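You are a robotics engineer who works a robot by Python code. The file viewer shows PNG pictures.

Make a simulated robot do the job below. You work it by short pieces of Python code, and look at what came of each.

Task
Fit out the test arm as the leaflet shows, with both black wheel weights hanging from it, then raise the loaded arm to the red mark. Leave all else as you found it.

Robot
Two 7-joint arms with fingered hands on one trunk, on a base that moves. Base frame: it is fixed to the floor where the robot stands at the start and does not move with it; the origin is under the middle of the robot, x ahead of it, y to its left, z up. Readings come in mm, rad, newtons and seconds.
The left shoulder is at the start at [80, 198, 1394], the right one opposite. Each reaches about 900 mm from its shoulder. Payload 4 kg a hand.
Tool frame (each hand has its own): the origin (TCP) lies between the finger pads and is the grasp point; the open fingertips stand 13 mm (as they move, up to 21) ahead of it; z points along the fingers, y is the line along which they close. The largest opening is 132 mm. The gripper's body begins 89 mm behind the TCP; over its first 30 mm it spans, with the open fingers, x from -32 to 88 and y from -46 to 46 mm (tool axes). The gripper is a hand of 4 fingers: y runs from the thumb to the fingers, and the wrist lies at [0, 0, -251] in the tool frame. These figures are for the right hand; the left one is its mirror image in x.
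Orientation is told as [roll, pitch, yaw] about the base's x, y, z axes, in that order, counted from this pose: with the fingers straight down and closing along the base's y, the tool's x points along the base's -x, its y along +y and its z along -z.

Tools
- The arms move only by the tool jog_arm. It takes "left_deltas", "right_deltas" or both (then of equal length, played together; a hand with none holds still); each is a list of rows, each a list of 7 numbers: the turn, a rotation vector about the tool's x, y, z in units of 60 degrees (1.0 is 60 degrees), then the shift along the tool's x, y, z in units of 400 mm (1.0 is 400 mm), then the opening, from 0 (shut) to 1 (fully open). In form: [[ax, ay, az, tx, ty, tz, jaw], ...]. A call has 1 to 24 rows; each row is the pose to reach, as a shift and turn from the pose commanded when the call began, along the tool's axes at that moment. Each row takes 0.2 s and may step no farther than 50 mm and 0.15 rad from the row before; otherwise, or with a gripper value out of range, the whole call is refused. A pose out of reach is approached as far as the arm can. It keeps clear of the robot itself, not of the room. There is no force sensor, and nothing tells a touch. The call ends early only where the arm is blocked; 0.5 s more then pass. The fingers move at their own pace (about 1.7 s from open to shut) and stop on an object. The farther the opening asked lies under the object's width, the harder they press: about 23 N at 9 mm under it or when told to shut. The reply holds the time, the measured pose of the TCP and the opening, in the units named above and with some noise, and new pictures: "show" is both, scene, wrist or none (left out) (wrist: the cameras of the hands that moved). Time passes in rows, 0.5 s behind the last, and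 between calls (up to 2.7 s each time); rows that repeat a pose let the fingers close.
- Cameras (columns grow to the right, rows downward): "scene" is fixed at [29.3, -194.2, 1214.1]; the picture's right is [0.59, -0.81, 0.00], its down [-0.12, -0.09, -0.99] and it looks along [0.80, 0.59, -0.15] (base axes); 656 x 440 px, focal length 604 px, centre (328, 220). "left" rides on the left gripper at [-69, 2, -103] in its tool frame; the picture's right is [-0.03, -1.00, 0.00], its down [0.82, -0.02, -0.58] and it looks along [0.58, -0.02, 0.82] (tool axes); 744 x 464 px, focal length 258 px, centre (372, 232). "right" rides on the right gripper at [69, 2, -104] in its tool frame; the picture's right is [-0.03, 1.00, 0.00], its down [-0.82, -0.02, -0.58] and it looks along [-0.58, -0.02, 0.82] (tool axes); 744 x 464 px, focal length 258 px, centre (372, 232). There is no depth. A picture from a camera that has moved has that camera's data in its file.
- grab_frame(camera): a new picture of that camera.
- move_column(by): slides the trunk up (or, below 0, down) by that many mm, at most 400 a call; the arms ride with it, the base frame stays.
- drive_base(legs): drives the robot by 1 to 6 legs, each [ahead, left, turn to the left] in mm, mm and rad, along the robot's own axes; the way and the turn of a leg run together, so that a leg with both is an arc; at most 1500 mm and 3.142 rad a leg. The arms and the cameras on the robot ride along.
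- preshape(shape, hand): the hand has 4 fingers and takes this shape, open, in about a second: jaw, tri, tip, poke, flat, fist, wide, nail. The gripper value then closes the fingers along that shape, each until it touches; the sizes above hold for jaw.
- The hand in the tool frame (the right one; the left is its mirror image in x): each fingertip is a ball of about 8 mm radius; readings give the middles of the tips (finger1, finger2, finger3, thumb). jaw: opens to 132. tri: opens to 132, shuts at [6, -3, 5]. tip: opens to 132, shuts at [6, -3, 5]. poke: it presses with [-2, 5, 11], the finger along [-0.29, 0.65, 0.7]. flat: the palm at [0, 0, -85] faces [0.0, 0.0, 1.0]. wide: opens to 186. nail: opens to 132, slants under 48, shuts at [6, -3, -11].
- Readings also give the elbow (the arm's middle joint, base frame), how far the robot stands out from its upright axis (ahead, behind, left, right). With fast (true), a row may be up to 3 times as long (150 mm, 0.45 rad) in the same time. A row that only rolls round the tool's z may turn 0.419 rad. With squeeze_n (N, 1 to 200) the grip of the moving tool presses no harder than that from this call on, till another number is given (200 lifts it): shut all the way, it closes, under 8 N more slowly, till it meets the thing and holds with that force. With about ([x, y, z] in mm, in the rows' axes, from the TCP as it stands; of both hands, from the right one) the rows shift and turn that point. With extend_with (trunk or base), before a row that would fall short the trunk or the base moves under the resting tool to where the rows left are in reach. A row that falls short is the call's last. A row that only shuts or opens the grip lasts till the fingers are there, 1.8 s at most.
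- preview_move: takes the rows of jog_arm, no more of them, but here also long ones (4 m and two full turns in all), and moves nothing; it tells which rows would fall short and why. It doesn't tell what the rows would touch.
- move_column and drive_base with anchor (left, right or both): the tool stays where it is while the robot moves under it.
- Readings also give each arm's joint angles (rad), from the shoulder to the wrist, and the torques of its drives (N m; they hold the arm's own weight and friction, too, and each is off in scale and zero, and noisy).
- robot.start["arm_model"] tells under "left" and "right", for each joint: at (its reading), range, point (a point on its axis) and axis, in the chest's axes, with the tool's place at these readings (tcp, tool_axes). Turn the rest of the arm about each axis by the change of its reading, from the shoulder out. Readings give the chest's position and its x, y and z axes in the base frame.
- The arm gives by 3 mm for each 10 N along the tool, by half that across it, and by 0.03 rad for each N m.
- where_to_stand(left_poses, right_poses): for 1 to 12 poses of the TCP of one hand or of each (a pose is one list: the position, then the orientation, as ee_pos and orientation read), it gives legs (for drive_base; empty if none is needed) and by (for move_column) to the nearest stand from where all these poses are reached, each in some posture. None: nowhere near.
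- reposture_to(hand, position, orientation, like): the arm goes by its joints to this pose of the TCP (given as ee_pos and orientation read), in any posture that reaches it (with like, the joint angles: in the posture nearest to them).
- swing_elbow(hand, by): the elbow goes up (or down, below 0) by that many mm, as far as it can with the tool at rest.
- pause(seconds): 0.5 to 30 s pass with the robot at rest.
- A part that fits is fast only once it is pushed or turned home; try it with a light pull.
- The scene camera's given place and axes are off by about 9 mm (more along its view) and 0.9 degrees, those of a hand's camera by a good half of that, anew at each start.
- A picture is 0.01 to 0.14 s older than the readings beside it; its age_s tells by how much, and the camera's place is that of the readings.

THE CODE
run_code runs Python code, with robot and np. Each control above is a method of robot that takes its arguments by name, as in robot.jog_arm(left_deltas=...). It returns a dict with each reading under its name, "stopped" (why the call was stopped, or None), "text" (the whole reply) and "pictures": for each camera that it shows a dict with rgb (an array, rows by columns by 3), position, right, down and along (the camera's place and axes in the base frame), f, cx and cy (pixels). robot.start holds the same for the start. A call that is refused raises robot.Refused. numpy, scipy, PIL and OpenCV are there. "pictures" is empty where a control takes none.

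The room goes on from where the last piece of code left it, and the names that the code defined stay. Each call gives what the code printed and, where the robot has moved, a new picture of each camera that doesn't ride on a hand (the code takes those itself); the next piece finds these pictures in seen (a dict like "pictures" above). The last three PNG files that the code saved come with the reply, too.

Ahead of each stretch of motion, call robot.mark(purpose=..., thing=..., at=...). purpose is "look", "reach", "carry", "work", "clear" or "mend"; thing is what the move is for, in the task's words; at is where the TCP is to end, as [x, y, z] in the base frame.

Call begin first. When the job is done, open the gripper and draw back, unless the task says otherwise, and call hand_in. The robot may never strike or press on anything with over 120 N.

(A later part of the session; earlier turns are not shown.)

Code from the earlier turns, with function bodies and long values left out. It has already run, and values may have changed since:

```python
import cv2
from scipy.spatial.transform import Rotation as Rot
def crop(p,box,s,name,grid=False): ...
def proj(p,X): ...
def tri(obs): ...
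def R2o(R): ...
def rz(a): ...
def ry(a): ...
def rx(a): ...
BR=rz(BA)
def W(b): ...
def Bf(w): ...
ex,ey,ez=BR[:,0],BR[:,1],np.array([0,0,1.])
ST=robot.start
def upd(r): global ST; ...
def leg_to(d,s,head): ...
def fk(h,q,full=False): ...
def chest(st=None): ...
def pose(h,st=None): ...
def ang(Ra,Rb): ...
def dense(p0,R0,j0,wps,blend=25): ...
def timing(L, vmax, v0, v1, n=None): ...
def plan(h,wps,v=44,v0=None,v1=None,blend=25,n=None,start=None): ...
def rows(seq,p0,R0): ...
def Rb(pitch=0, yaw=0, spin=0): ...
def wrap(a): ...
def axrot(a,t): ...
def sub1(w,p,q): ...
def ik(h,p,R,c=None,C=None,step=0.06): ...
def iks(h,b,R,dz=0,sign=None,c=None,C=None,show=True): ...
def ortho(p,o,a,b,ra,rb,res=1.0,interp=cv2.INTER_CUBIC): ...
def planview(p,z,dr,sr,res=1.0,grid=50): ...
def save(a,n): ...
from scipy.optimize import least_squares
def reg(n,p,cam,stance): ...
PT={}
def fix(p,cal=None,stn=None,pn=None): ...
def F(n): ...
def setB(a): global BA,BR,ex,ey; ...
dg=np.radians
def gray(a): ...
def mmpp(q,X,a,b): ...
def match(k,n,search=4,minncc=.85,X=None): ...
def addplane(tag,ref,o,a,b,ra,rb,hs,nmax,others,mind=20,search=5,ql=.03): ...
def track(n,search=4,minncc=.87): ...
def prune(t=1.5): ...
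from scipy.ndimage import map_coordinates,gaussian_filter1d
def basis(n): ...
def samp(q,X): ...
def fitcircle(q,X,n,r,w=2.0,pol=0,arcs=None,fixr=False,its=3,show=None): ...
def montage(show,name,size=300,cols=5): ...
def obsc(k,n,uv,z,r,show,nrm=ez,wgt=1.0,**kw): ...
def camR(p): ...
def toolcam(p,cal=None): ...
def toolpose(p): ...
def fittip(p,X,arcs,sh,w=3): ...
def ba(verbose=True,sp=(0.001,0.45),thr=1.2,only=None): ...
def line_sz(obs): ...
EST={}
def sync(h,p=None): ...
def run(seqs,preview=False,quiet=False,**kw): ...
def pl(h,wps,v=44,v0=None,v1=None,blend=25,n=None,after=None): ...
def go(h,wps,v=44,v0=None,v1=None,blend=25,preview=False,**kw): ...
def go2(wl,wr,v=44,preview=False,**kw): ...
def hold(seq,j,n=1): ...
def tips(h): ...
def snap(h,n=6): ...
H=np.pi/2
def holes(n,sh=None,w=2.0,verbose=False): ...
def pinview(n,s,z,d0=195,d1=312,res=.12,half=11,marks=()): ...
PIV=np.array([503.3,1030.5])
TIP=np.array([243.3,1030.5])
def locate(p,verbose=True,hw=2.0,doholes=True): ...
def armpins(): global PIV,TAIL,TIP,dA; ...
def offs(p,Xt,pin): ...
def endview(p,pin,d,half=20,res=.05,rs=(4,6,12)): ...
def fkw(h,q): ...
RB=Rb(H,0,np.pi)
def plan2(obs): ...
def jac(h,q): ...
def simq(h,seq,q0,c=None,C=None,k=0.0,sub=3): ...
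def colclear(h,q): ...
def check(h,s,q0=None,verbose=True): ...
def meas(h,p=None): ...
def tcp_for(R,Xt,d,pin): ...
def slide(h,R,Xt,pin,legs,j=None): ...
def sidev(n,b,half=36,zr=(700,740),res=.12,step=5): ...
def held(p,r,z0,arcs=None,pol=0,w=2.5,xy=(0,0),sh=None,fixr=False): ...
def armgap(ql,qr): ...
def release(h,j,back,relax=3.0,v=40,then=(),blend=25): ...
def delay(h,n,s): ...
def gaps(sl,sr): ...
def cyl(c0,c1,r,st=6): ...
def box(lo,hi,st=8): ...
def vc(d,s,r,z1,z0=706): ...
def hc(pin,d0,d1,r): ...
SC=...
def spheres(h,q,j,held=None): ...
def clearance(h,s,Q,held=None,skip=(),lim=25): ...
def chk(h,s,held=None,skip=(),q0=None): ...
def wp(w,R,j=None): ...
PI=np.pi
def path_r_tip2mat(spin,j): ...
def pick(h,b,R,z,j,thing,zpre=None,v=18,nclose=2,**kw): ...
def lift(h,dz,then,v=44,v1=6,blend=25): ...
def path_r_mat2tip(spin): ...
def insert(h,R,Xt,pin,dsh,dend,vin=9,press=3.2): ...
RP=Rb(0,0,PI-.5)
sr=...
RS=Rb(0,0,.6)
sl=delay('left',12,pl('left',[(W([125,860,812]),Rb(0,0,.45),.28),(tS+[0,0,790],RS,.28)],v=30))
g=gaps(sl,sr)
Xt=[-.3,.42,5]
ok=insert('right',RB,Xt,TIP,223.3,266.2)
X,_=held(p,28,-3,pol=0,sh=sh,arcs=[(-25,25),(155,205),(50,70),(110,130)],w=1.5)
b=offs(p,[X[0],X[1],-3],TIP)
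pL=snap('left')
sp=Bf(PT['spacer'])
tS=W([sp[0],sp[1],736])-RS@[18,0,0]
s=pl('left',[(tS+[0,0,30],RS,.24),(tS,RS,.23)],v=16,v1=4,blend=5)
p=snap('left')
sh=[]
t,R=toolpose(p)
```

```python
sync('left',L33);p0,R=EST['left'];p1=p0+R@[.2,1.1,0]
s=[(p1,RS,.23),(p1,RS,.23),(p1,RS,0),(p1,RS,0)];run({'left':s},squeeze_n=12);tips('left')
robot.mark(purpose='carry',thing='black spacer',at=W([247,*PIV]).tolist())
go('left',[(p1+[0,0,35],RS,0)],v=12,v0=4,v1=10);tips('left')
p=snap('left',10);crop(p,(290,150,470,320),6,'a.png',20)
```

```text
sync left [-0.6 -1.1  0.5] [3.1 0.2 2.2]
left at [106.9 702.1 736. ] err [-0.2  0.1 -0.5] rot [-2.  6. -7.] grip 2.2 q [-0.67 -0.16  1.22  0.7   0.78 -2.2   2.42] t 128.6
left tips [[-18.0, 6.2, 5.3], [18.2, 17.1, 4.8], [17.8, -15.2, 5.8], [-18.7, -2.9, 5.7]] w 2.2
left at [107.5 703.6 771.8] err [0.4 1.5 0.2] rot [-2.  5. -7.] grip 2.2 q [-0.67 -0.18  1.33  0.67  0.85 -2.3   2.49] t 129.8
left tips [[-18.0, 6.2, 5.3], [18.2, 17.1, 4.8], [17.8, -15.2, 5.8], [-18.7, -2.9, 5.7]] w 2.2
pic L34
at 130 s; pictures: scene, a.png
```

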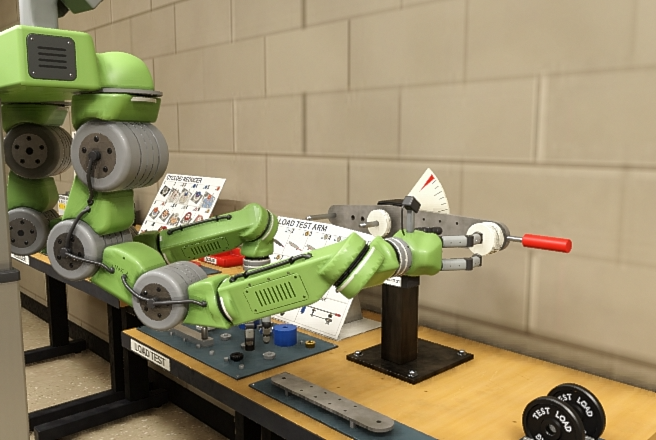

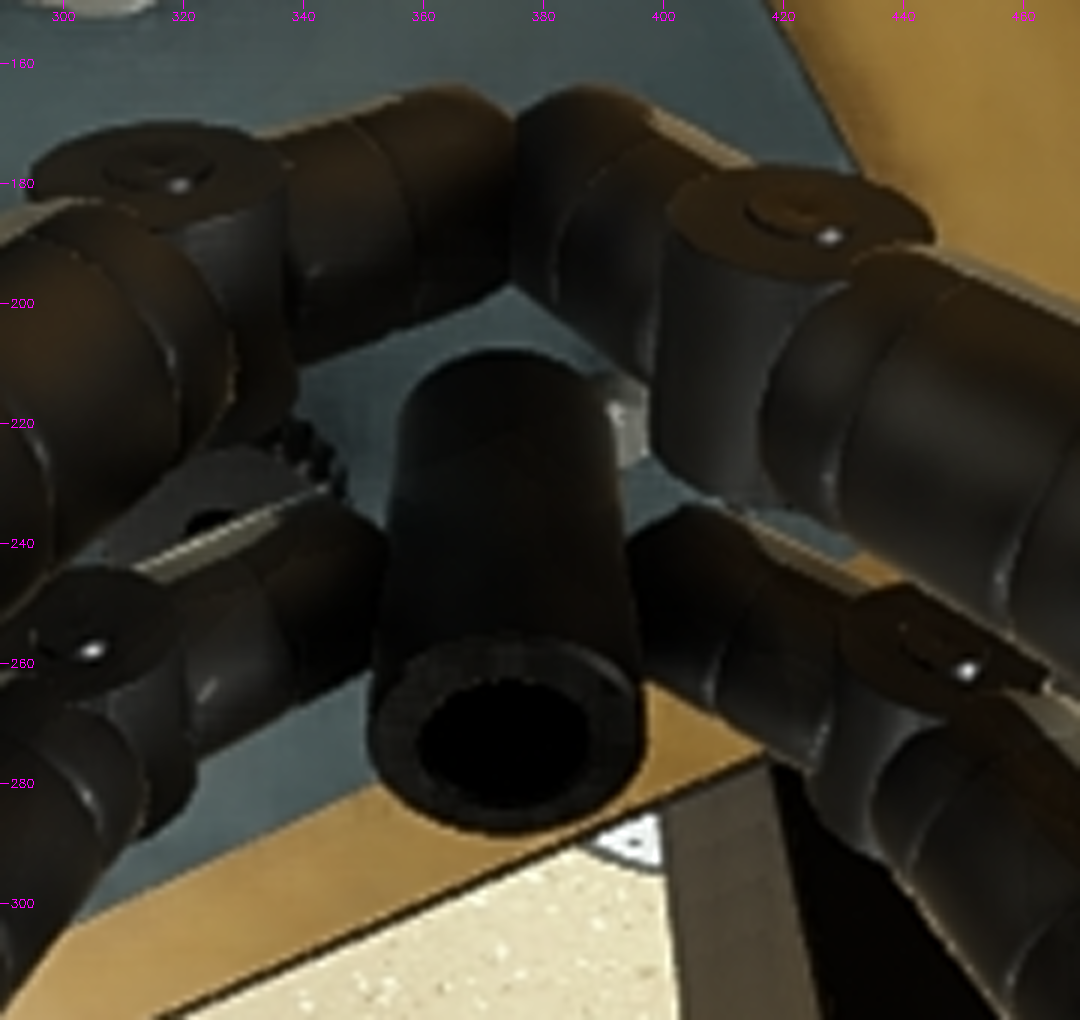

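```python
def fitmodel(c,curves,x0,sig,ws=(4,2.5,1.5,1.5),name=None,zoom=6,gamma=.6):
    """curves(x)-> list of (points Nx3, polarity); polarity +1: brighter on the left-hand normal side..., 0 any"""
    x=np.array(x0,float);x0=x.copy();sig=np.array(sig,float);img=c['rgb'].astype(float)
    for w in ws:
        U=[];Nn=[];PO=[]
        for P_,pol in curves(x):
            u=proj(c,P_);t=np.gradient(u,axis=0);n=np.c_[t[:,1],-t[:,0]];n/=np.linalg.norm(n,axis=1)[:,None]+1e-9;U.append(u);Nn.append(n);PO+=[pol]*len(u)
        U=np.vstack(U);Nn=np.vstack(Nn);PO=np.array(PO);t=np.arange(-w-.5,w+.51,.125);G_=U[:,None]+Nn[:,None]*t[None,:,None]
        I=np.stack([map_coordinates(img[...,k],[G_[...,1],G_[...,0]],order=3,mode='nearest') for k in range(3)],-1)
        G=gaussian_filter1d(I,3,axis=1,order=1,mode='nearest')*8;g=np.where(PO[:,None]==0,np.linalg.norm(G,axis=2)/1.73,PO[:,None]*G.mean(2))
        i=g[:,2:-2].argmax(1)+2;k=np.arange(len(U));ok=(g[k,i]>=g[k,i-1])&(g[k,i]>=g[k,i+1])&(g[k,i]>1.2)&(U[:,0]>2)&(U[:,1]>2)&(U[:,0]<img.shape[1]-3)&(U[:,1]<img.shape[0]-3)
        E=U+Nn*t[i][:,None];wt=ok*np.clip(g[k,i]/6,0,1)
        def f(y):
            u=np.vstack([proj(c,P_) for P_,_ in curves(y)]);r=((u-E)*Nn).sum(1)*wt/.5;return np.r_[np.sign(r)*np.sqrt(np.log1p(r*r)),(y-x0)/sig]
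        s_=least_squares(f,x,x_scale=sig);x=s_.x
    u=np.vstack([proj(c,P_) for P_,_ in curves(x)]);r=((u-E)*Nn).sum(1)[ok];sd=np.sqrt(np.diag(np.linalg.inv(s_.jac.T@s_.jac)))
    print('fit',x.round(3),'sd',sd.round(3),'med %.2f n %d'%(np.median(abs(r)),ok.sum()))
    if name:
        lo_=np.maximum(u.min(0)-14,0).astype(int);hi_=np.minimum(u.max(0)+14,[img.shape[1],img.shape[0]]).astype(int);z=min(zoom,1400/(hi_-lo_)[0],1000/(hi_-lo_)[1])
        im=cv2.resize(c['rgb'][lo_[1]:hi_[1],lo_[0]:hi_[0]],None,fx=z,fy=z,interpolation=cv2.INTER_CUBIC);im=(255*(im/255.)**gamma).astype(np.uint8)
        for p in u: cv2.circle(im,tuple(((p-lo_+.5)*z).astype(int).tolist()),1,(0,255,0),-1)
        for p in E[ok]: cv2.circle(im,tuple(((p-lo_+.5)*z).astype(int).tolist()),1,(255,0,0),-1)
        save(im,name)
    return x
def partframe(x):  # x: centre(3), tilt about x, tilt about y, (spin)
    return np.array(x[:3]),Rot.from_rotvec([x[3],x[4],0]).as_matrix()@rz(x[5] if len(x)>5 else 0)
def arc(o,R,r,z,a0,a1,n=None):
    t=np.radians(np.linspace(a0,a1,n or max(int(abs(a1-a0)/6),3)));return o+np.c_[r*np.cos(t),r*np.sin(t),np.full(len(t),z)]@R.T
def cylcurves(c,r,L,rb=None,near=[(-80,80)],far=[(-60,60)],sides=[(.0,1.)],bore=[(0,354)],pol=0):
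    """cylinder, near face centre x[:3]; angles count from the side that faces away from (near) / toward (far) the camera"""
    def f(x):
        o,R=partframe(x);v=R.T@(c['position']-o);a=np.degrees(np.arctan2(v[1],v[0]));b=np.degrees(np.arccos(r/np.hypot(v[0],v[1])));out=[]
        for a0,a1 in near: out.append((arc(o,R,r,0,a+180+a0,a+180+a1),pol))
        for a0,a1 in far: out.append((arc(o,R,r,L,a+a0,a+a1),pol))
        for t0,t1 in sides:
            for sg in(1,-1):
                e=np.radians(a+sg*b);P_=o+np.c_[np.full(12,r*np.cos(e)),np.full(12,r*np.sin(e)),np.linspace(t0*L,t1*L,12)]@R.T;out.append((P_[::-sg],pol))
        if rb:
            for a0,a1 in bore: out.append((arc(o,R,rb,0,a+a0,a+a1),0))
        return out
    return f
c=toolcam(L34)
xs=fitmodel(c,cylcurves(c,10,41.5,None,near=[(-90,90)],far=[(-75,40)],sides=[(0.02,.16),(.6,.95)]),[19,1,-11.7,0,0],[2,2,.5,.08,.08],name='a.png')
c=toolcam(L33);fitmodel(c,cylcurves(c,10,41.5,None,near=[(-90,90)],far=[(-75,75)],sides=[(0.02,.95)]),[18.2,1.2,-11.2,0,0],[2,2,.5,.08,.08],name='b.png')
def held_axis(x,L):
    o,R=partframe(x);return o+R[:,2]*L,R[:,2]
def align(Rnom,a):
    """turn Rnom so that tool vector a points along the pin"""
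    w=Rnom@a;k=np.cross(w,ex);return Rot.from_rotvec(k/max(np.linalg.norm(k),1e-9)*np.arcsin(np.linalg.norm(k))).as_matrix()@Rnom
Xt,a=held_axis(xs,41.5);RL=align(Rb(H,0,.6),a);sync('left')
SC.pop('spacer')
wl=[(W([120,690,830]),Rb(dg(10),0,.6),0),(W([160,600,960]),Rb(dg(60),0,.6),0),(tcp_for(RL,Xt,176,PIV+[15,-3]),RL,0),(tcp_for(RL,Xt,183,PIV),RL,0)]
s=pl('left',wl,v=44,v1=6);Q=chk('left',s,[(19,1,22,10)]);qr=np.array(ST['right_joint angles']);print('gap',[round(armgap(q,qr)) for q in Q])
```

```text
fit [ 18.259   1.718 -13.608   0.003  -0.034] sd [0.569 0.1   0.411 0.004 0.01 ] med 0.55 n 97
fit [ 18.015   1.251 -12.284   0.     -0.041] sd [0.611 0.125 0.448 0.005 0.011] med 0.34 n 79
sync left [0.4 1.5 0.2] [-1.8  5.2 -7.3]
left check: column 93.0 end q [-1.23  0.34  0.81  0.73 -1.   -1.53  2.65] margins [0.64 0.93 0.25 0.66 1.87 0.54 0.35] miss 0.0 min|q6| 1.53
  near: {'pivPin': (7, 'held', 14)} of 15
gap [283, 273, 260, 246, 231, 215, 201, 188, 175, 162, 148, 139, 132, 132, 133]
at 130 s; pictures: a.png, b.png
```

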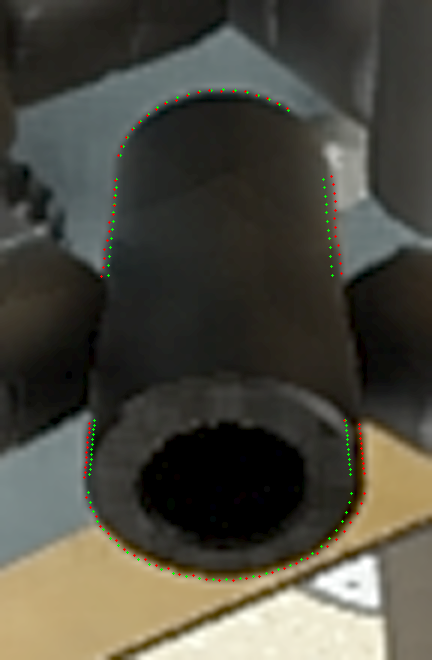

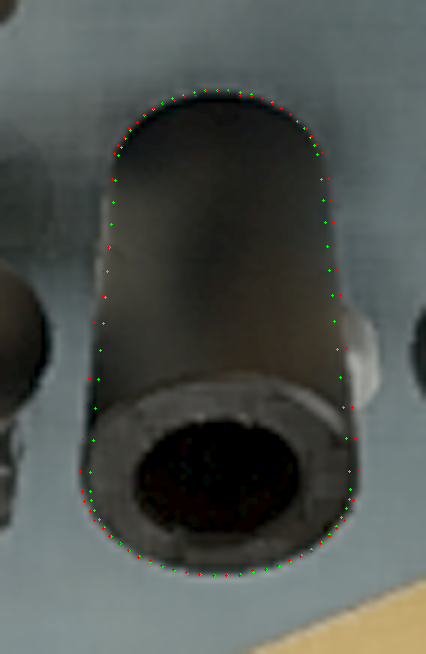

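```python
c=toolcam(L33)
y=fitmodel(c,lambda x:cylcurves(c,x[3],x[4],None,near=[(-90,90)],far=[(-75,75)],sides=[(0.02,.95)])([x[0],x[1],x[2],0,0]),[18.2,1.2,-11.5,10.3,42],[2,2,.2,1,3],name='b.png')
rS,LS=y[3],y[4]
def fit_spacer(p,x0,name='a.png'):
    c=toolcam(p);return fitmodel(c,cylcurves(c,rS,LS,None,near=[(-90,90)],far=[(-75,40)],sides=[(0.02,.16),(.6,.95)]),x0,[2,2,.3,.08,.08],name=name)
xs=fit_spacer(L34,[19,1.5,-11.9,0,0])
print(ST['right_elbow'])
robot.mark(purpose='clear',thing='room for the left arm at the pivot pin',at=EST['right'][0].tolist())
r=upd(robot.swing_elbow(hand='right',by=-70));print(r['right_elbow'],r['right_joint angles'],Bf(r['right_ee_pos']))
qr=np.array(ST['right_joint angles']);print('gap',[round(armgap(q,qr)) for q in Q])
```

```text
fit [ 17.484   1.261 -11.493  10.817  40.574] sd [0.217 0.043 0.199 0.052 0.307] med 0.13 n 79
fit [ 18.614   1.331 -12.235   0.001  -0.01 ] sd [0.311 0.053 0.215 0.003 0.007] med 0.13 n 97
[640.5, 563.9, 961.0]
[640.5, 563.9, 961.0] [1.086, -0.426, 1.374, 0.972, 1.777, -1.337, 0.761] [ 185.158  243.951 1029.9  ]
gap [283, 273, 260, 246, 231, 215, 201, 188, 175, 162, 148, 139, 132, 132, 133]
at 131 s; pictures: scene, b.png, a.png
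```

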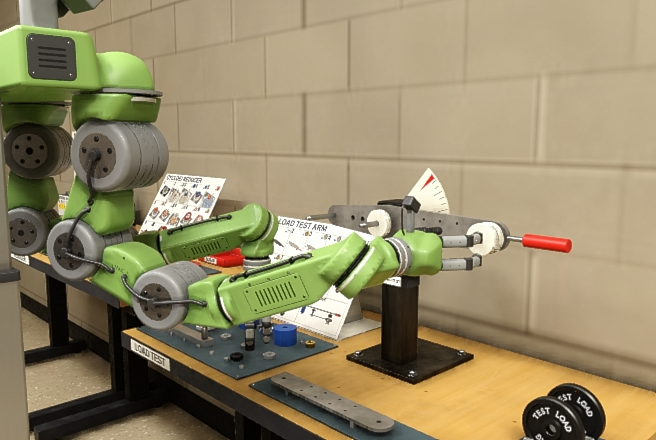

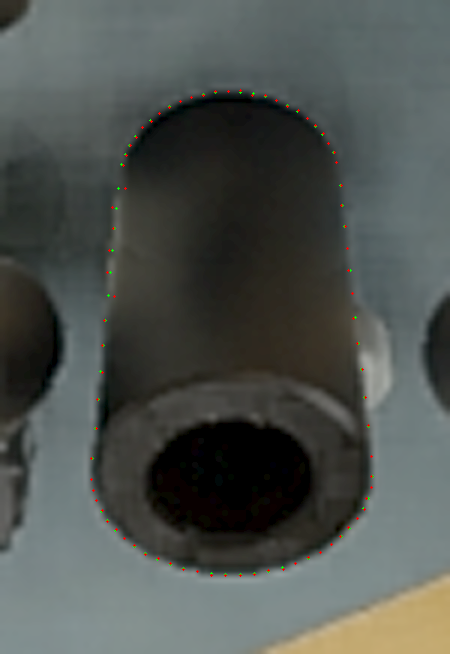

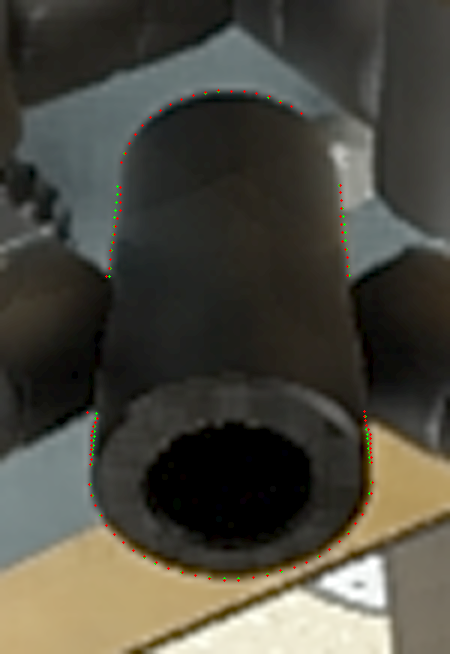

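```python
p0,R=pose('right')
o=iks('right',Bf(p0).round(1),R,sign=-1);print(o.round(2))
k=abs(o[:,2]-.65).argmin();print(o[k])
try:
    r=upd(robot.reposture_to(hand='right',position=p0.tolist(),orientation=ST['right_orientation'],like=o[k,:7].tolist()));print(r['text'])
except robot.Refused as e: print('refused',e)
```

```text
right [ 185.2  244.  1029.9] n 8 f 1.80..2.22 [ 1.08 -0.16  0.83  1.43  1.7  -1.38  0.97  2.1   0.79]
[[ 1.08 -0.52  1.64  0.68  1.82 -1.3   0.62  1.8   0.01]
 [ 1.08 -0.48  1.51  0.83  1.79 -1.31  0.69  1.86  0.15]
 [ 1.08 -0.42  1.36  0.97  1.77 -1.33  0.76  1.92  0.29]
 [ 1.08 -0.35  1.21  1.12  1.74 -1.34  0.83  1.98  0.45]
 [ 1.08 -0.26  1.03  1.27  1.72 -1.36  0.9   2.04  0.63]
 [ 1.08 -0.16  0.83  1.43  1.7  -1.38  0.97  2.1   0.79]
 [ 1.08 -0.03  0.59  1.6   1.69 -1.4   1.04  2.16  0.79]
 [ 1.08  0.16  0.23  1.83  1.67 -1.42  1.11  2.22  0.69]]
[ 1.076 -0.029  0.586  1.603  1.685 -1.395  1.041  2.16   0.792]
clock: 132.0
left_ee_pos: [977.8, 698.3, 771.5]
left_orientation: [-0.004, 0.004, -0.783]
left_grip_width: 2.2
left_shape: tri
left_fingertips: [[-18.0, 6.2, 5.3], [18.2, 17.1, 4.8], [17.8, -15.2, 5.8], [-18.7, -2.9, 5.7]]
left_joint angles: [-0.668, -0.175, 1.33, 0.665, 0.846, -2.299, 2.489]
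left_joint torques: [0.02, 14.8, 17.01, 9.0, 0.07, 0.0, 0.08]
left_elbow: [780.5, 930.7, 981.2]
right_ee_pos: [975.7, 232.6, 1029.7]
right_orientation: [-0.072, 1.571, 2.896]
right_grip_width: 63.3
right_shape: jaw
right_fingertips: [[18.5, 38.6, 4.4], [-17.2, 38.9, 5.2], [-17.5, -39.3, 5.0], [17.7, -40.2, 5.1]]
right_joint angles: [1.084, -0.428, 1.374, 0.974, 1.775, -1.335, 0.761]
right_joint torques: [-0.18, 10.02, 13.64, 7.38, 0.91, 0.85, 0.22]
right_elbow: [640.5, 563.9, 961.0]
trunk travel left (down, up): [-592.0, 248.0]
robot x, y, heading: [576.7, 857.9, -0.188]
stands out: [531.0, 275.0, 294.0, 607.0]
chest position: [574.2, 856.9, 1182.2]
chest axes: [[0.9817, -0.1904, -0.0015], [0.1904, 0.9817, 0.0013], [0.0012, -0.0016, 1.0]]
at 132 s; pictures: scene
```

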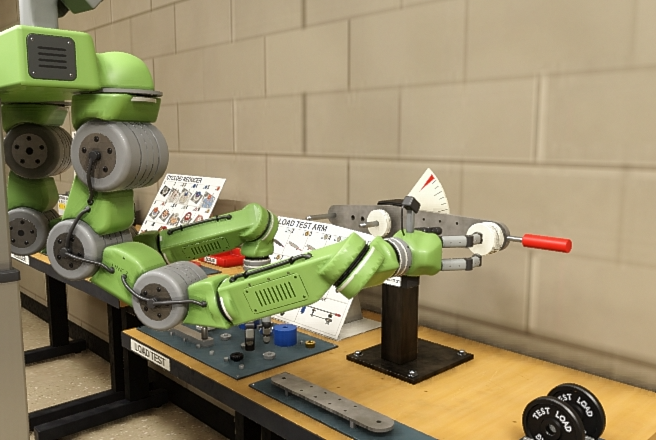

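```python
sync('right');sync('left')
Xt,a=held_axis(xs+[.7,0,0,0,0],42);RL=align(Rb(H,0,.6),a);print(Xt,a)
wl=[(W([120,690,830]),Rb(dg(10),0,.6),0),(W([165,600,960]),Rb(dg(60),0,.6),0),(tcp_for(RL,Xt,179,PIV+[15,-3]),RL,0),(tcp_for(RL,Xt,183,PIV),RL,0)]
sl=pl('left',wl,v=44,v1=6);sr=pl('right',[(W([185,170,1030]),RB,.3)],v=16)
g=gaps(sl,sr)
robot.mark(purpose='carry',thing='black spacer',at=tcp_for(RL,Xt,247,PIV).tolist())
run({'left':sl,'right':sr});tips('left')
p=snap('left',10);locate(p);armpins();xs=fit_spacer(p,xs,'b.png');Xt,a=held_axis(xs+[.7,0,0,0,0],42);offs(p,Xt,PIV);print('axis',BR.T@toolpose(p)[1]@a)
crop(p,(0,0,744,464),2,'a.png',50)
```

```text
sync right [ 1.   1.1 -0.7] [0.2 0.3 1.4]
sync left [ 0.1 -0.3  0.1] [-0.   0.3 -0.2]
[18.892  1.299 29.763] [-0.01  -0.001  1.   ]
left check: column 93.0 end q [-1.22  0.33  0.81  0.75 -1.02 -1.51  2.64] margins [0.64 0.93 0.25 0.66 1.84 0.54 0.36] miss 0.0 min|q6| 1.51
right check: column 36.0 end q [ 1.15 -0.09  1.22  0.73  1.85 -1.41  0.72] margins [0.71 0.76 0.3  0.7  1.01 1.46 2.25] miss 0.0 min|q6| 1.33
gaps [285, 276, 264, 250, 236, 221, 205, 190, 176, 162, 150, 141, 134, 133, 132]
left at [ 183.   492.2 1045.2] err [ 0.   0.8 -0.2] rot [-8.  1.  1.] grip 2.2 q [-1.23  0.31  0.84  0.74 -1.02 -1.51  2.65] t 135.6
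right at [ 184.6  169.9 1030.5] err [-0.4 -0.1  0.5] rot [0. 2. 1.] grip 39.6 q [ 1.16 -0.09  1.22  0.74  1.85 -1.41  0.73] t 135.6
left tips [[-18.0, 6.2, 5.3], [18.2, 17.1, 4.8], [17.8, -15.2, 5.8], [-18.7, -2.9, 5.7]] w 2.2
pic L35
L35 tracked 21 holes 7 med 0.10 max 0.40 pn [ 0.2  0.7 -0.8] [-1.  -0.3 -0.1] []
PIV [ 503.28 1030.38] TIP [ 243.28 1030.41] TAIL [ 663.28 1030.35] d 303.21 tilt -0.0001 dslope 0.002
fit [ 18.059   1.36  -12.432   0.007   0.003] sd [0.301 0.051 0.21  0.002 0.007] med 0.13 n 97
part at [ 211.42  503.44 1030.48] off pin (s,z) [0.16 0.1 ] axis [ 1.     0.007 -0.009]
axis [ 1.     0.003 -0.015]
at 136 s; pictures: scene, b.png, a.png
```

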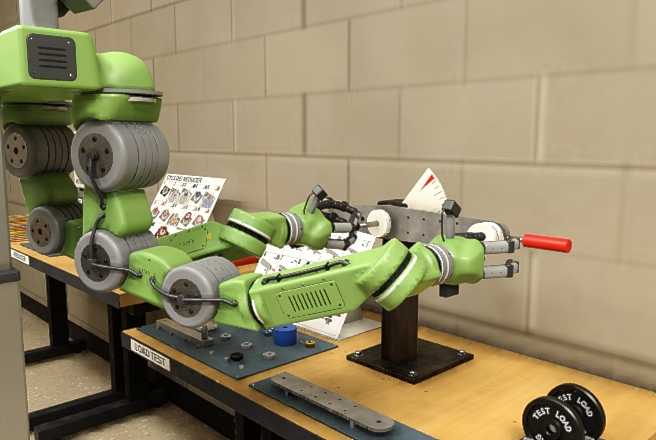

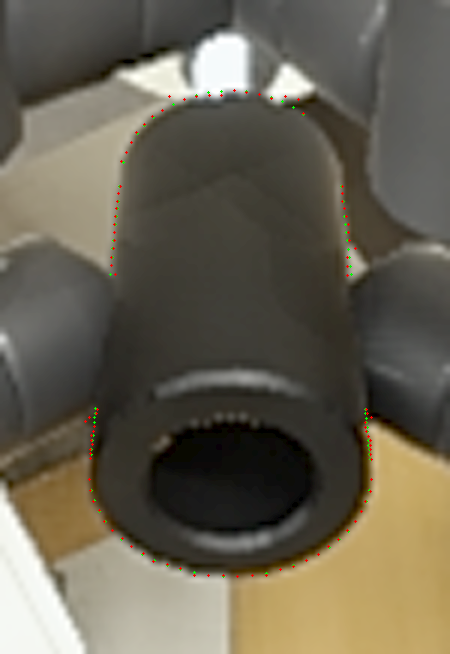

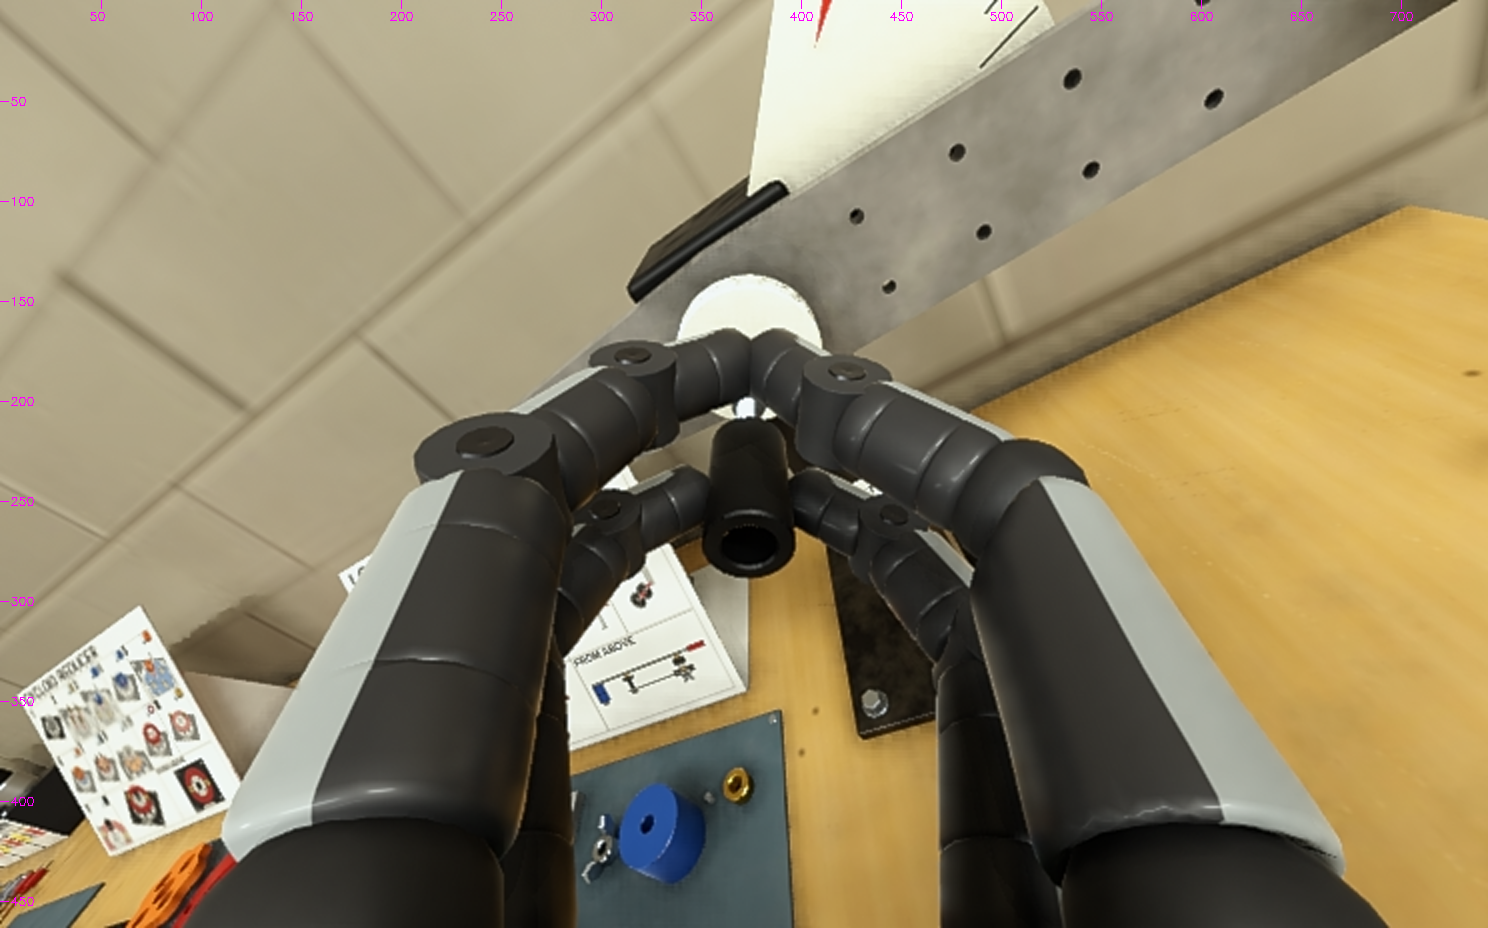

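```python
sync('left',L35);xm=np.array([19.0,1.35,-12.3,.005,-.002]);Xt,a=held_axis(xm,42);RL=align(toolpose(L35)[1],a)
ok=insert('left',RL,Xt,PIV,204.6,247.6,vin=7,press=2.8)
p=snap('left',10);locate(p);xs=fit_spacer(p,xs,'b.png');offs(p,xs[:3]+[.7,0,0],PIV);crop(p,(0,0,744,464),2,'a.png',50)
```

```text
sync left [-0.9  0.4  0.4] [-6.7  1.3  0.7]
left at [ 210.5  492.4 1045.1] err [-1.1  0.8 -0.3] rot [ 2. -0.  0.] grip 2.1 q [-1.18  0.36  0.8   0.71 -1.05 -1.44  2.65] t 138.3
left at [ 249.4  492.1 1045.5] err [-1.   0.5  0.1] rot [ 1. -1.  4.] grip 2.1 q [-1.11  0.44  0.74  0.66 -1.07 -1.36  2.64] t 140.3
left tips [[-18.0, 6.2, 5.3], [17.3, 17.2, 4.0], [17.8, -15.2, 5.8], [-18.7, -2.9, 5.7]] w 2.1
pic L36
L36 tracked 24 holes 7 med 0.06 max 1.05 pn [0.4 0.2 0.3] [-0.2 -0.   0.5] ['spB', 'lg24']
fit [ 18.79    1.091 -12.558   0.006  -0.007] sd [0.308 0.053 0.211 0.003 0.007] med 0.13 n 97
part at [ 236.22  503.79 1030.08] off pin (s,z) [ 0.51 -0.3 ] axis [1.    0.008 0.002]
at 140 s; pictures: scene, b.png, a.png
```

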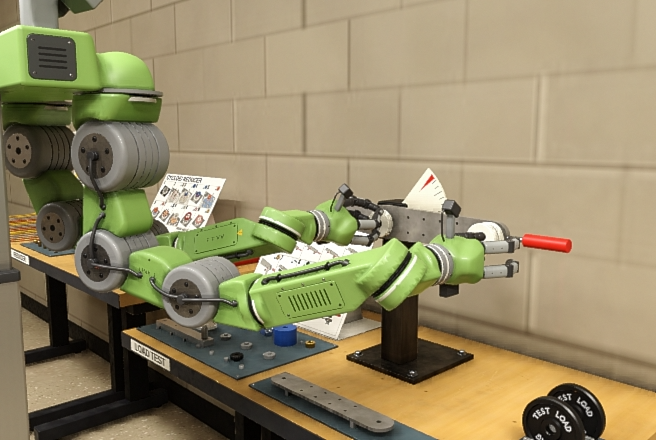

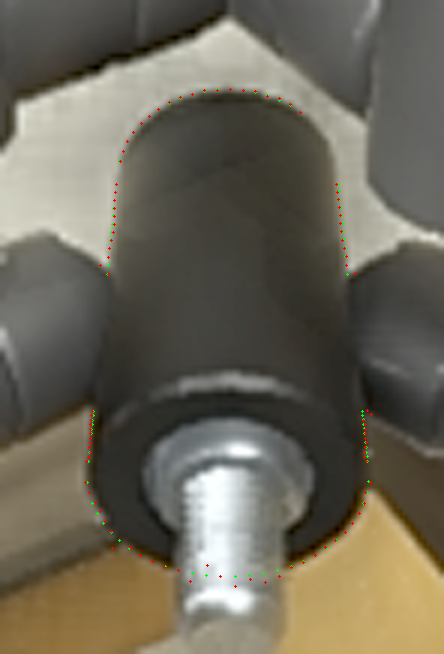

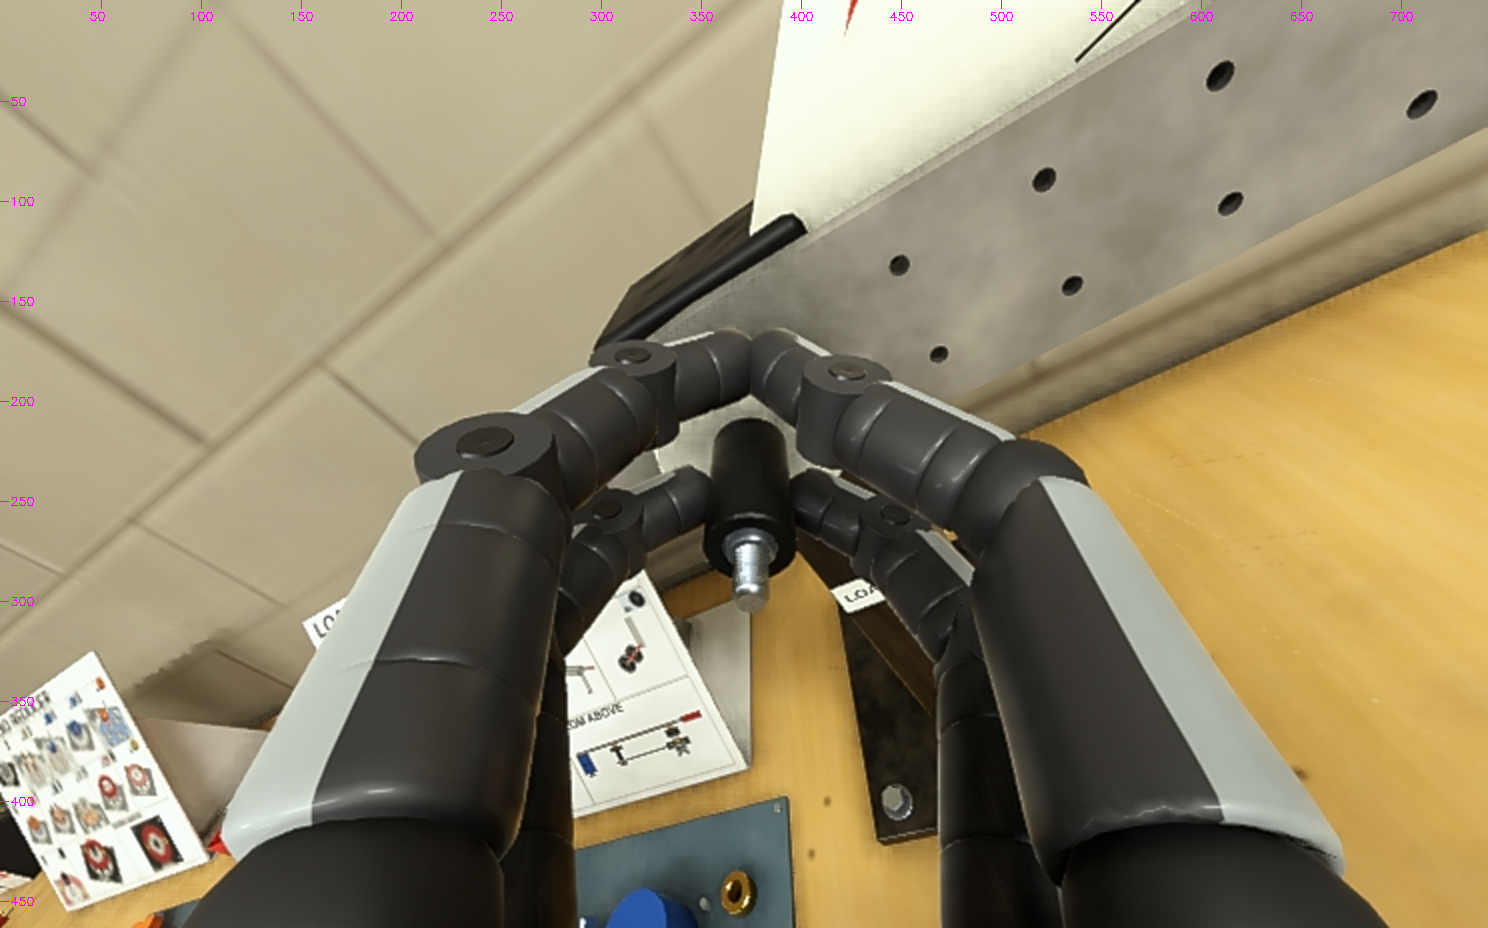

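```python
SC['pivPin']=np.vstack([hc(PIV,220.8,303,6),hc(PIV,277,291,29),hc(PIV,235,277,11)])
SC['nbench']=np.vstack([box([-10,1163,765],[500,1500,806],14),box([20,1185,806],[320,1500,850],14)])
sh=[]
for n in('L25','L13','L19'):
    for k in('hang1','hang2'):
        if n=='L25': obsc(k,n,proj(F(n),PT[k]),722.7,2.5,sh,pol=1)
ba(False);print([Bf(PT[k]).round(1) for k in('hang0','hang1','hang2')])
X,e=tri([(F('L13'),377.3,288.5),(F('L1'),416.5,74),(F('R24'),5.5,240)]);print('peg top',Bf(X),e)
RH=Rb(0,0,PI/2)
sl=release('left',.27,68,relax=1.5,v=44,then=[wp((25,680,1035),Rb(dg(55),0,.55),.3),wp((130,950,1060),Rb(dg(40),0,.3),.3),wp((60,1270,1080),Rb(dg(50),dg(15),0),.3)])
sr=pl('right',[wp((35,260,1030),Rb(dg(38),0,PI-.3),.35),wp((118,400,1040),Rb(dg(6),0,PI-.7),.35),wp((135,700,1050),Rb(0,0,PI-1.2),.35),(W([100,940,812]),RH,.35),(W([92,1050,778]),RH,.35)])
chk('left',sl);sr=delay('right',5,sr);chk('right',sr);gaps(sl,sr);run({'left':sl,'right':sr},preview=True)
iks('right',(92,1058,719),RH);iks('right',(92,1050,778),RH)
```

```text
hang1 L25 [  92.  1060.2  722.7] r 2.50 e 0.07
hang2 L25 [  92.2 1040.3  722.7] r 2.55 e 0.06
[array([  92. , 1100.1,  722.4]), array([  91.8, 1060.1,  722.1]), array([  92. , 1040.1,  722.4])]
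peg top [ 92.185 900.451 770.066] [array([-1.4, -0.4]), array([1.6, 1.5]), array([-2.8, -2.3])]
left check: column 16.0 end q [ 0.78 -0.21  1.25  1.03  0.85 -1.53  1.56] margins [0.66 0.65 0.33 0.62 1.8  1.25 0.36] miss 0.0 min|q6| 1.35
  near: {'pivPin': (6, 'finger', 0), 'tailPin': (17, 'cam', 10)} of 27
right check: column 8.0 end q [-0.96  0.59  0.75  0.3   0.68 -2.03  1.62] margins [0.72 0.58 0.06 0.27 1.02 0.47 1.34] miss 0.0 min|q6| 1.4
  near: {'tailPin': (25, 'wrist', 23), 'hanger': (22, 'finger', 28)} of 34
left check: column 16.0 end q [ 0.78 -0.21  1.25  1.03  0.85 -1.53  1.56] margins [0.66 0.65 0.33 0.62 1.8  1.25 0.36] miss 0.0 min|q6| 1.35
right check: column 8.0 end q [-0.96  0.59  0.75  0.3   0.68 -2.03  1.62] margins [0.72 0.58 0.06 0.27 1.02 0.47 1.34] miss 0.0 min|q6| 1.4
gaps [178, 178, 174, 157, 139, 152, 173, 194, 218, 245, 273, 299, 325, 347, 362, 366, 368, 366, 359, 356, 357, 362, 364, 362, 357, 347, 332, 315, 296, 277, 243, 211, 191, 181]
34 rows: every row is in reach
right (92, 1058, 719) n 4 f 1.44..1.62 [-0.97  0.76  0.17  0.69  0.65 -1.99  1.6   1.62  0.62]
right (92, 1050, 778) n 5 f 1.56..1.80 [-0.96  0.68  0.33  0.79  0.82 -2.27  1.76  1.8   0.6 ]
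at 140 s; pictures: scene
```

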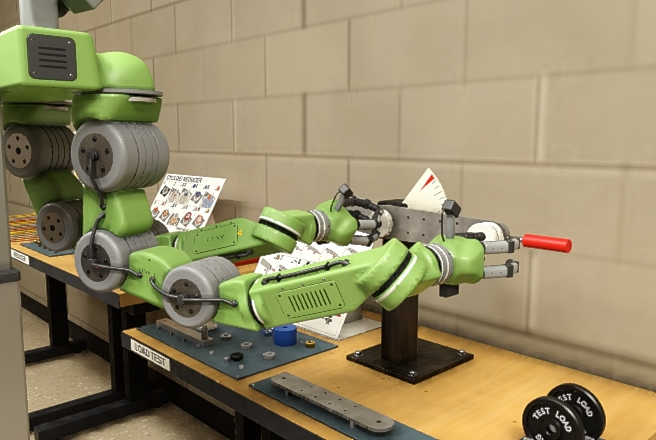

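```python
robot.mark(purpose='reach',thing='hanger',at=W([92,1058,720]).tolist())
run({'left':sl,'right':sr},squeeze_n=200)
p=snap('right');sh=[]
for k,r_ in(('hang0',6.3),('hang1',2.5),('hang2',2.5)): obsc(k,p['name'],proj(F(p['name']),PT[k]),722.4,r_,sh,pol=1)
locate(p,doholes=False);montage(sh,'b.png');crop(p,(0,0,744,464),2,'a.png',50)
print([Bf(PT[k]).round(1) for k in('hang0','hang1','hang2')],Bf(toolpose(p)[0]))
save(planview(F(p['name']),714,(50,130),(980,1130),.12,10),'c.png')
```

```text
left at [ 246.5 1321.2  919.4] err [0.8 1.4 0.7] rot [-3. -4.  5.] grip 38.6 q [ 0.78 -0.24  1.3   1.02  0.85 -1.54  1.57] t 149.4
right at [  90.8 1050.6  777.9] err [-1.2  0.6 -0.1] rot [-3.  0. -3.] grip 46.0 q [-0.96  0.54  0.8   0.34  0.7  -2.08  1.65] t 149.4
pic R37
hang0 R37 [  91.7 1100.2  722.4] r 6.10 e 0.04
hang1 R37 [  91.7 1060.2  722.4] r 2.94 e 0.04
hang2 R37 [  91.6 1040.   722.4] r 2.79 e 0.04
R37 tracked 0 holes 0 med 0.05 max 0.12 pn [ 0.  -0.1  0.1] [ 0.1 -0.  -0.1] []
[array([  91.9, 1100.2,  722.3]), array([  91.8, 1060.1,  722.2]), array([  91.9, 1040.1,  722.4])] [  90.707 1050.6    777.939]
at 149 s; pictures: scene, b.png, a.png, c.png
```

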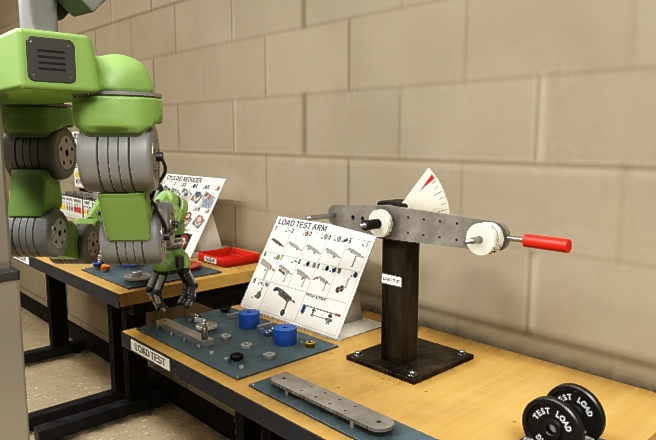

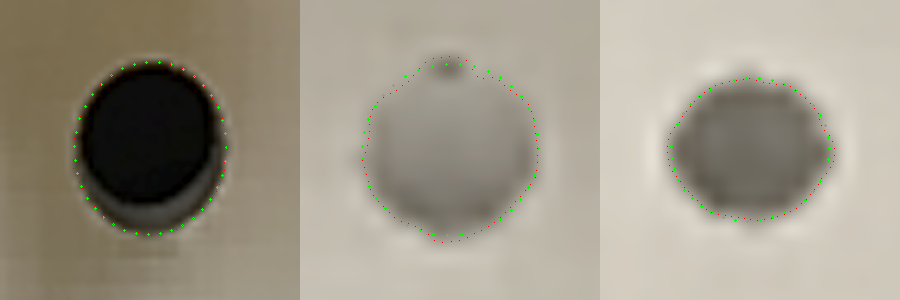

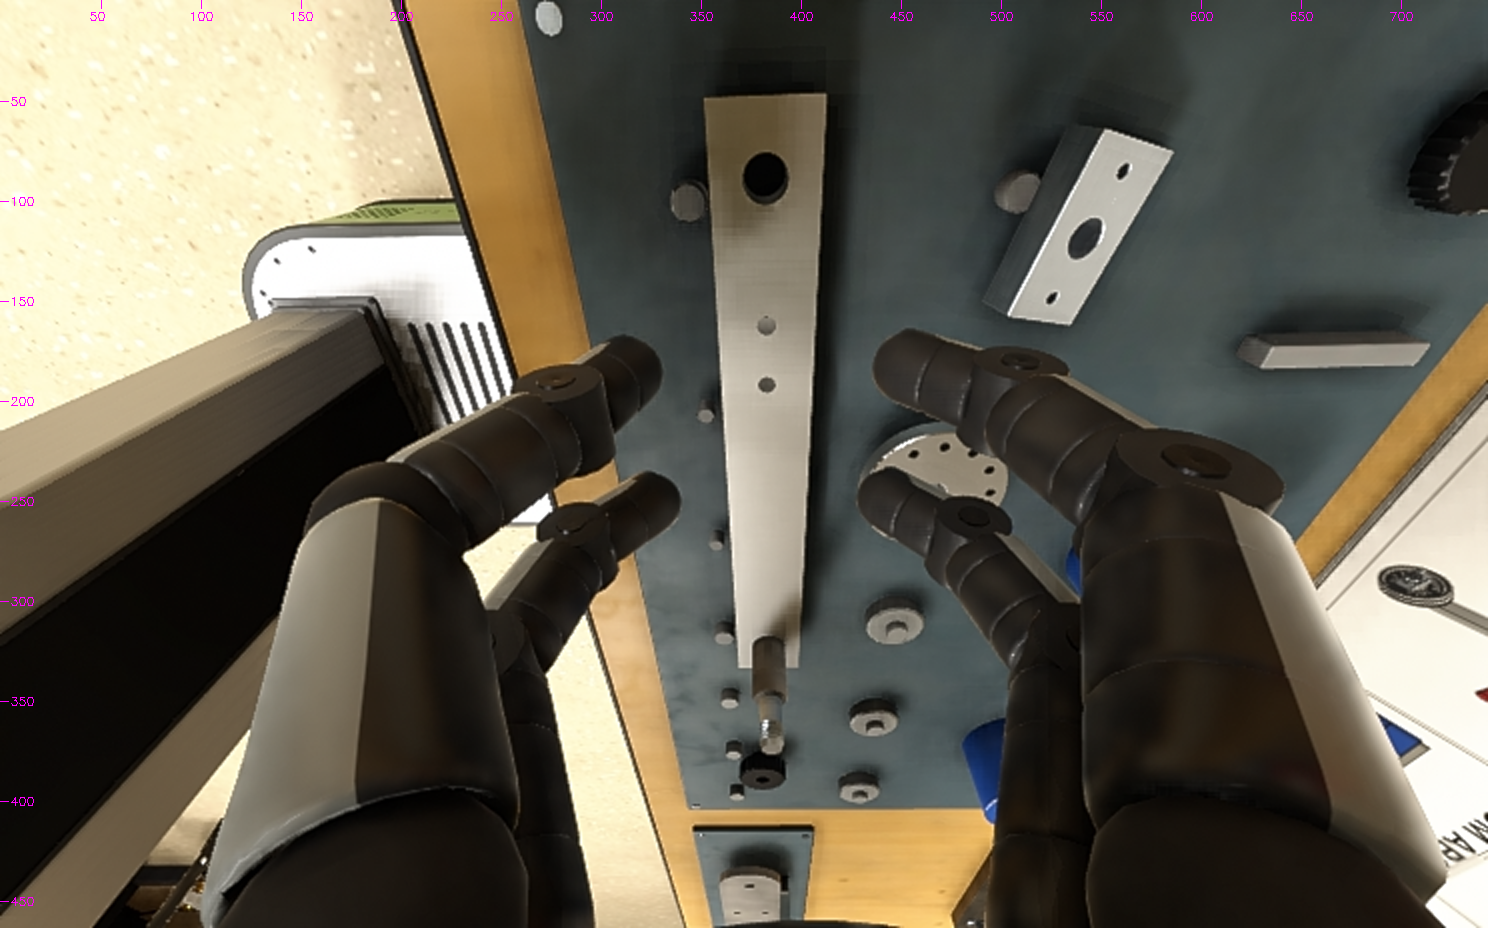

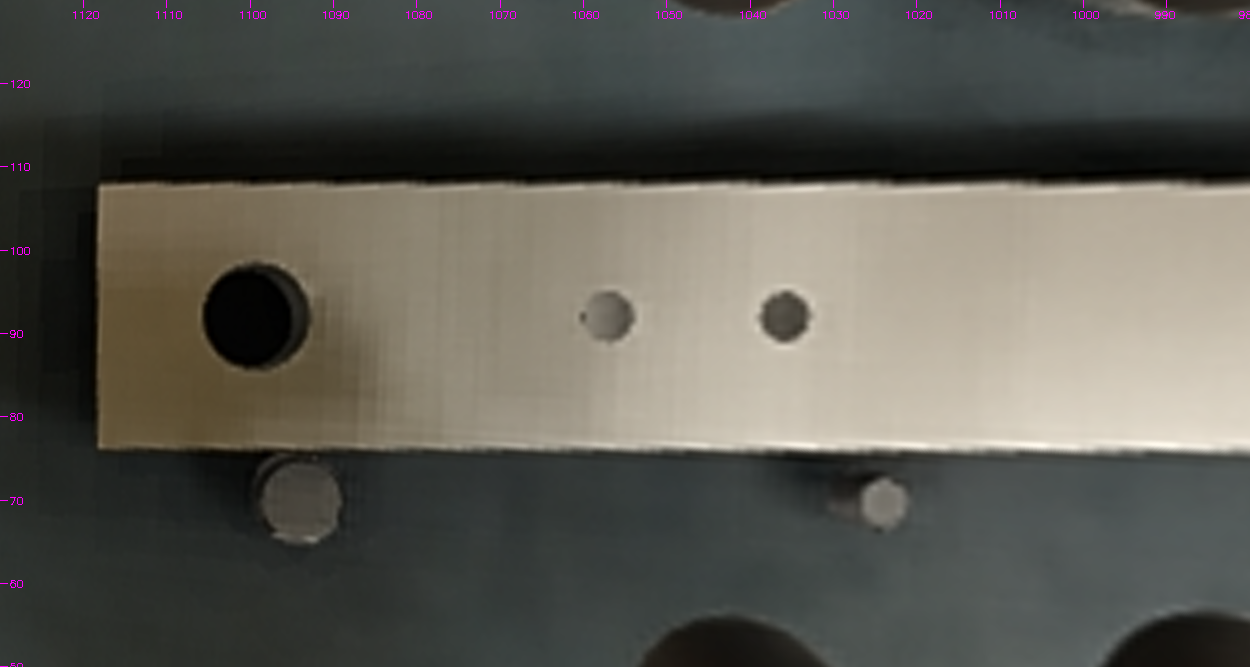

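```python
sync('right',R37)
pick('right',(91.9,1056),RH,720.3,.35,'hanger',v=16)
T0=np.array(ST['right_joint torques']);SC.pop('hanger')
p0,R0_=EST['right'];piv=W([91.9,884,706.5])
def pivoted(a,up): G=Rot.from_rotvec(ex*a).as_matrix();return (piv+G@(p0-piv)+[0,0,up],G@R0_,0)
print(Bf(pivoted(.4,0)[0]),ang(pivoted(.4,0)[1],Rb(.4,PI/2,PI)))
robot.mark(purpose='carry',thing='hanger',at=W([250,243.3,986]).tolist())
s=pl('right',[pivoted(.1,.5),pivoted(.25,2),pivoted(.45,6),pivoted(.6,25)],v=34,v0=10,blend=8);chk('right',s)
run({'right':s});tips('right');print(T0,ST['right_joint torques'])
p=snap('right');crop(p,(0,0,744,464),2,'a.png',50)
```

```text
sync right [-1.3  0.6 -0.1] [-4.9  0.2 -5.1]
right at [  91.  1055.5  719.4] err [-0.9 -0.5 -0.9] rot [6. 4. 5.] grip 25.8 q [-0.96  0.61  0.6   0.35  0.61 -1.88  1.54] t 152.4
right tips [[18.0, 21.6, 4.1], [-18.0, 20.5, 5.2], [-18.2, -18.6, 5.3], [18.0, -18.8, 4.8]] w 25.8
[  91.9   1037.049  786.191] 2.672209912018131e-16
right check: column 96.0 end q [-0.72 -0.12  1.19  0.89  1.05 -1.88  1.39] margins [0.91 1.03 0.47 0.33 1.82 0.96 1.47] miss 0.0 min|q6| 1.88
  near: {'bench': (6, 'finger', 0)} of 8
right at [  91.2 1016.9  840.1] err [-0.7 -1.3  0.1] rot [10. -0.  9.] grip 26.1 q [-0.71 -0.15  1.23  0.88  1.05 -1.87  1.37] t 154.6
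right tips [[18.0, 21.6, 4.1], [-18.0, 20.5, 5.2], [-18.2, -18.6, 5.3], [18.0, -19.1, 4.3]] w 26.1
[ 0.19 19.95 14.56  7.4  -0.1   0.24  0.16] [0.06, 14.75, 15.17, 7.91, 0.75, 0.93, 0.16]
pic R38
at 155 s; pictures: scene, a.png
```

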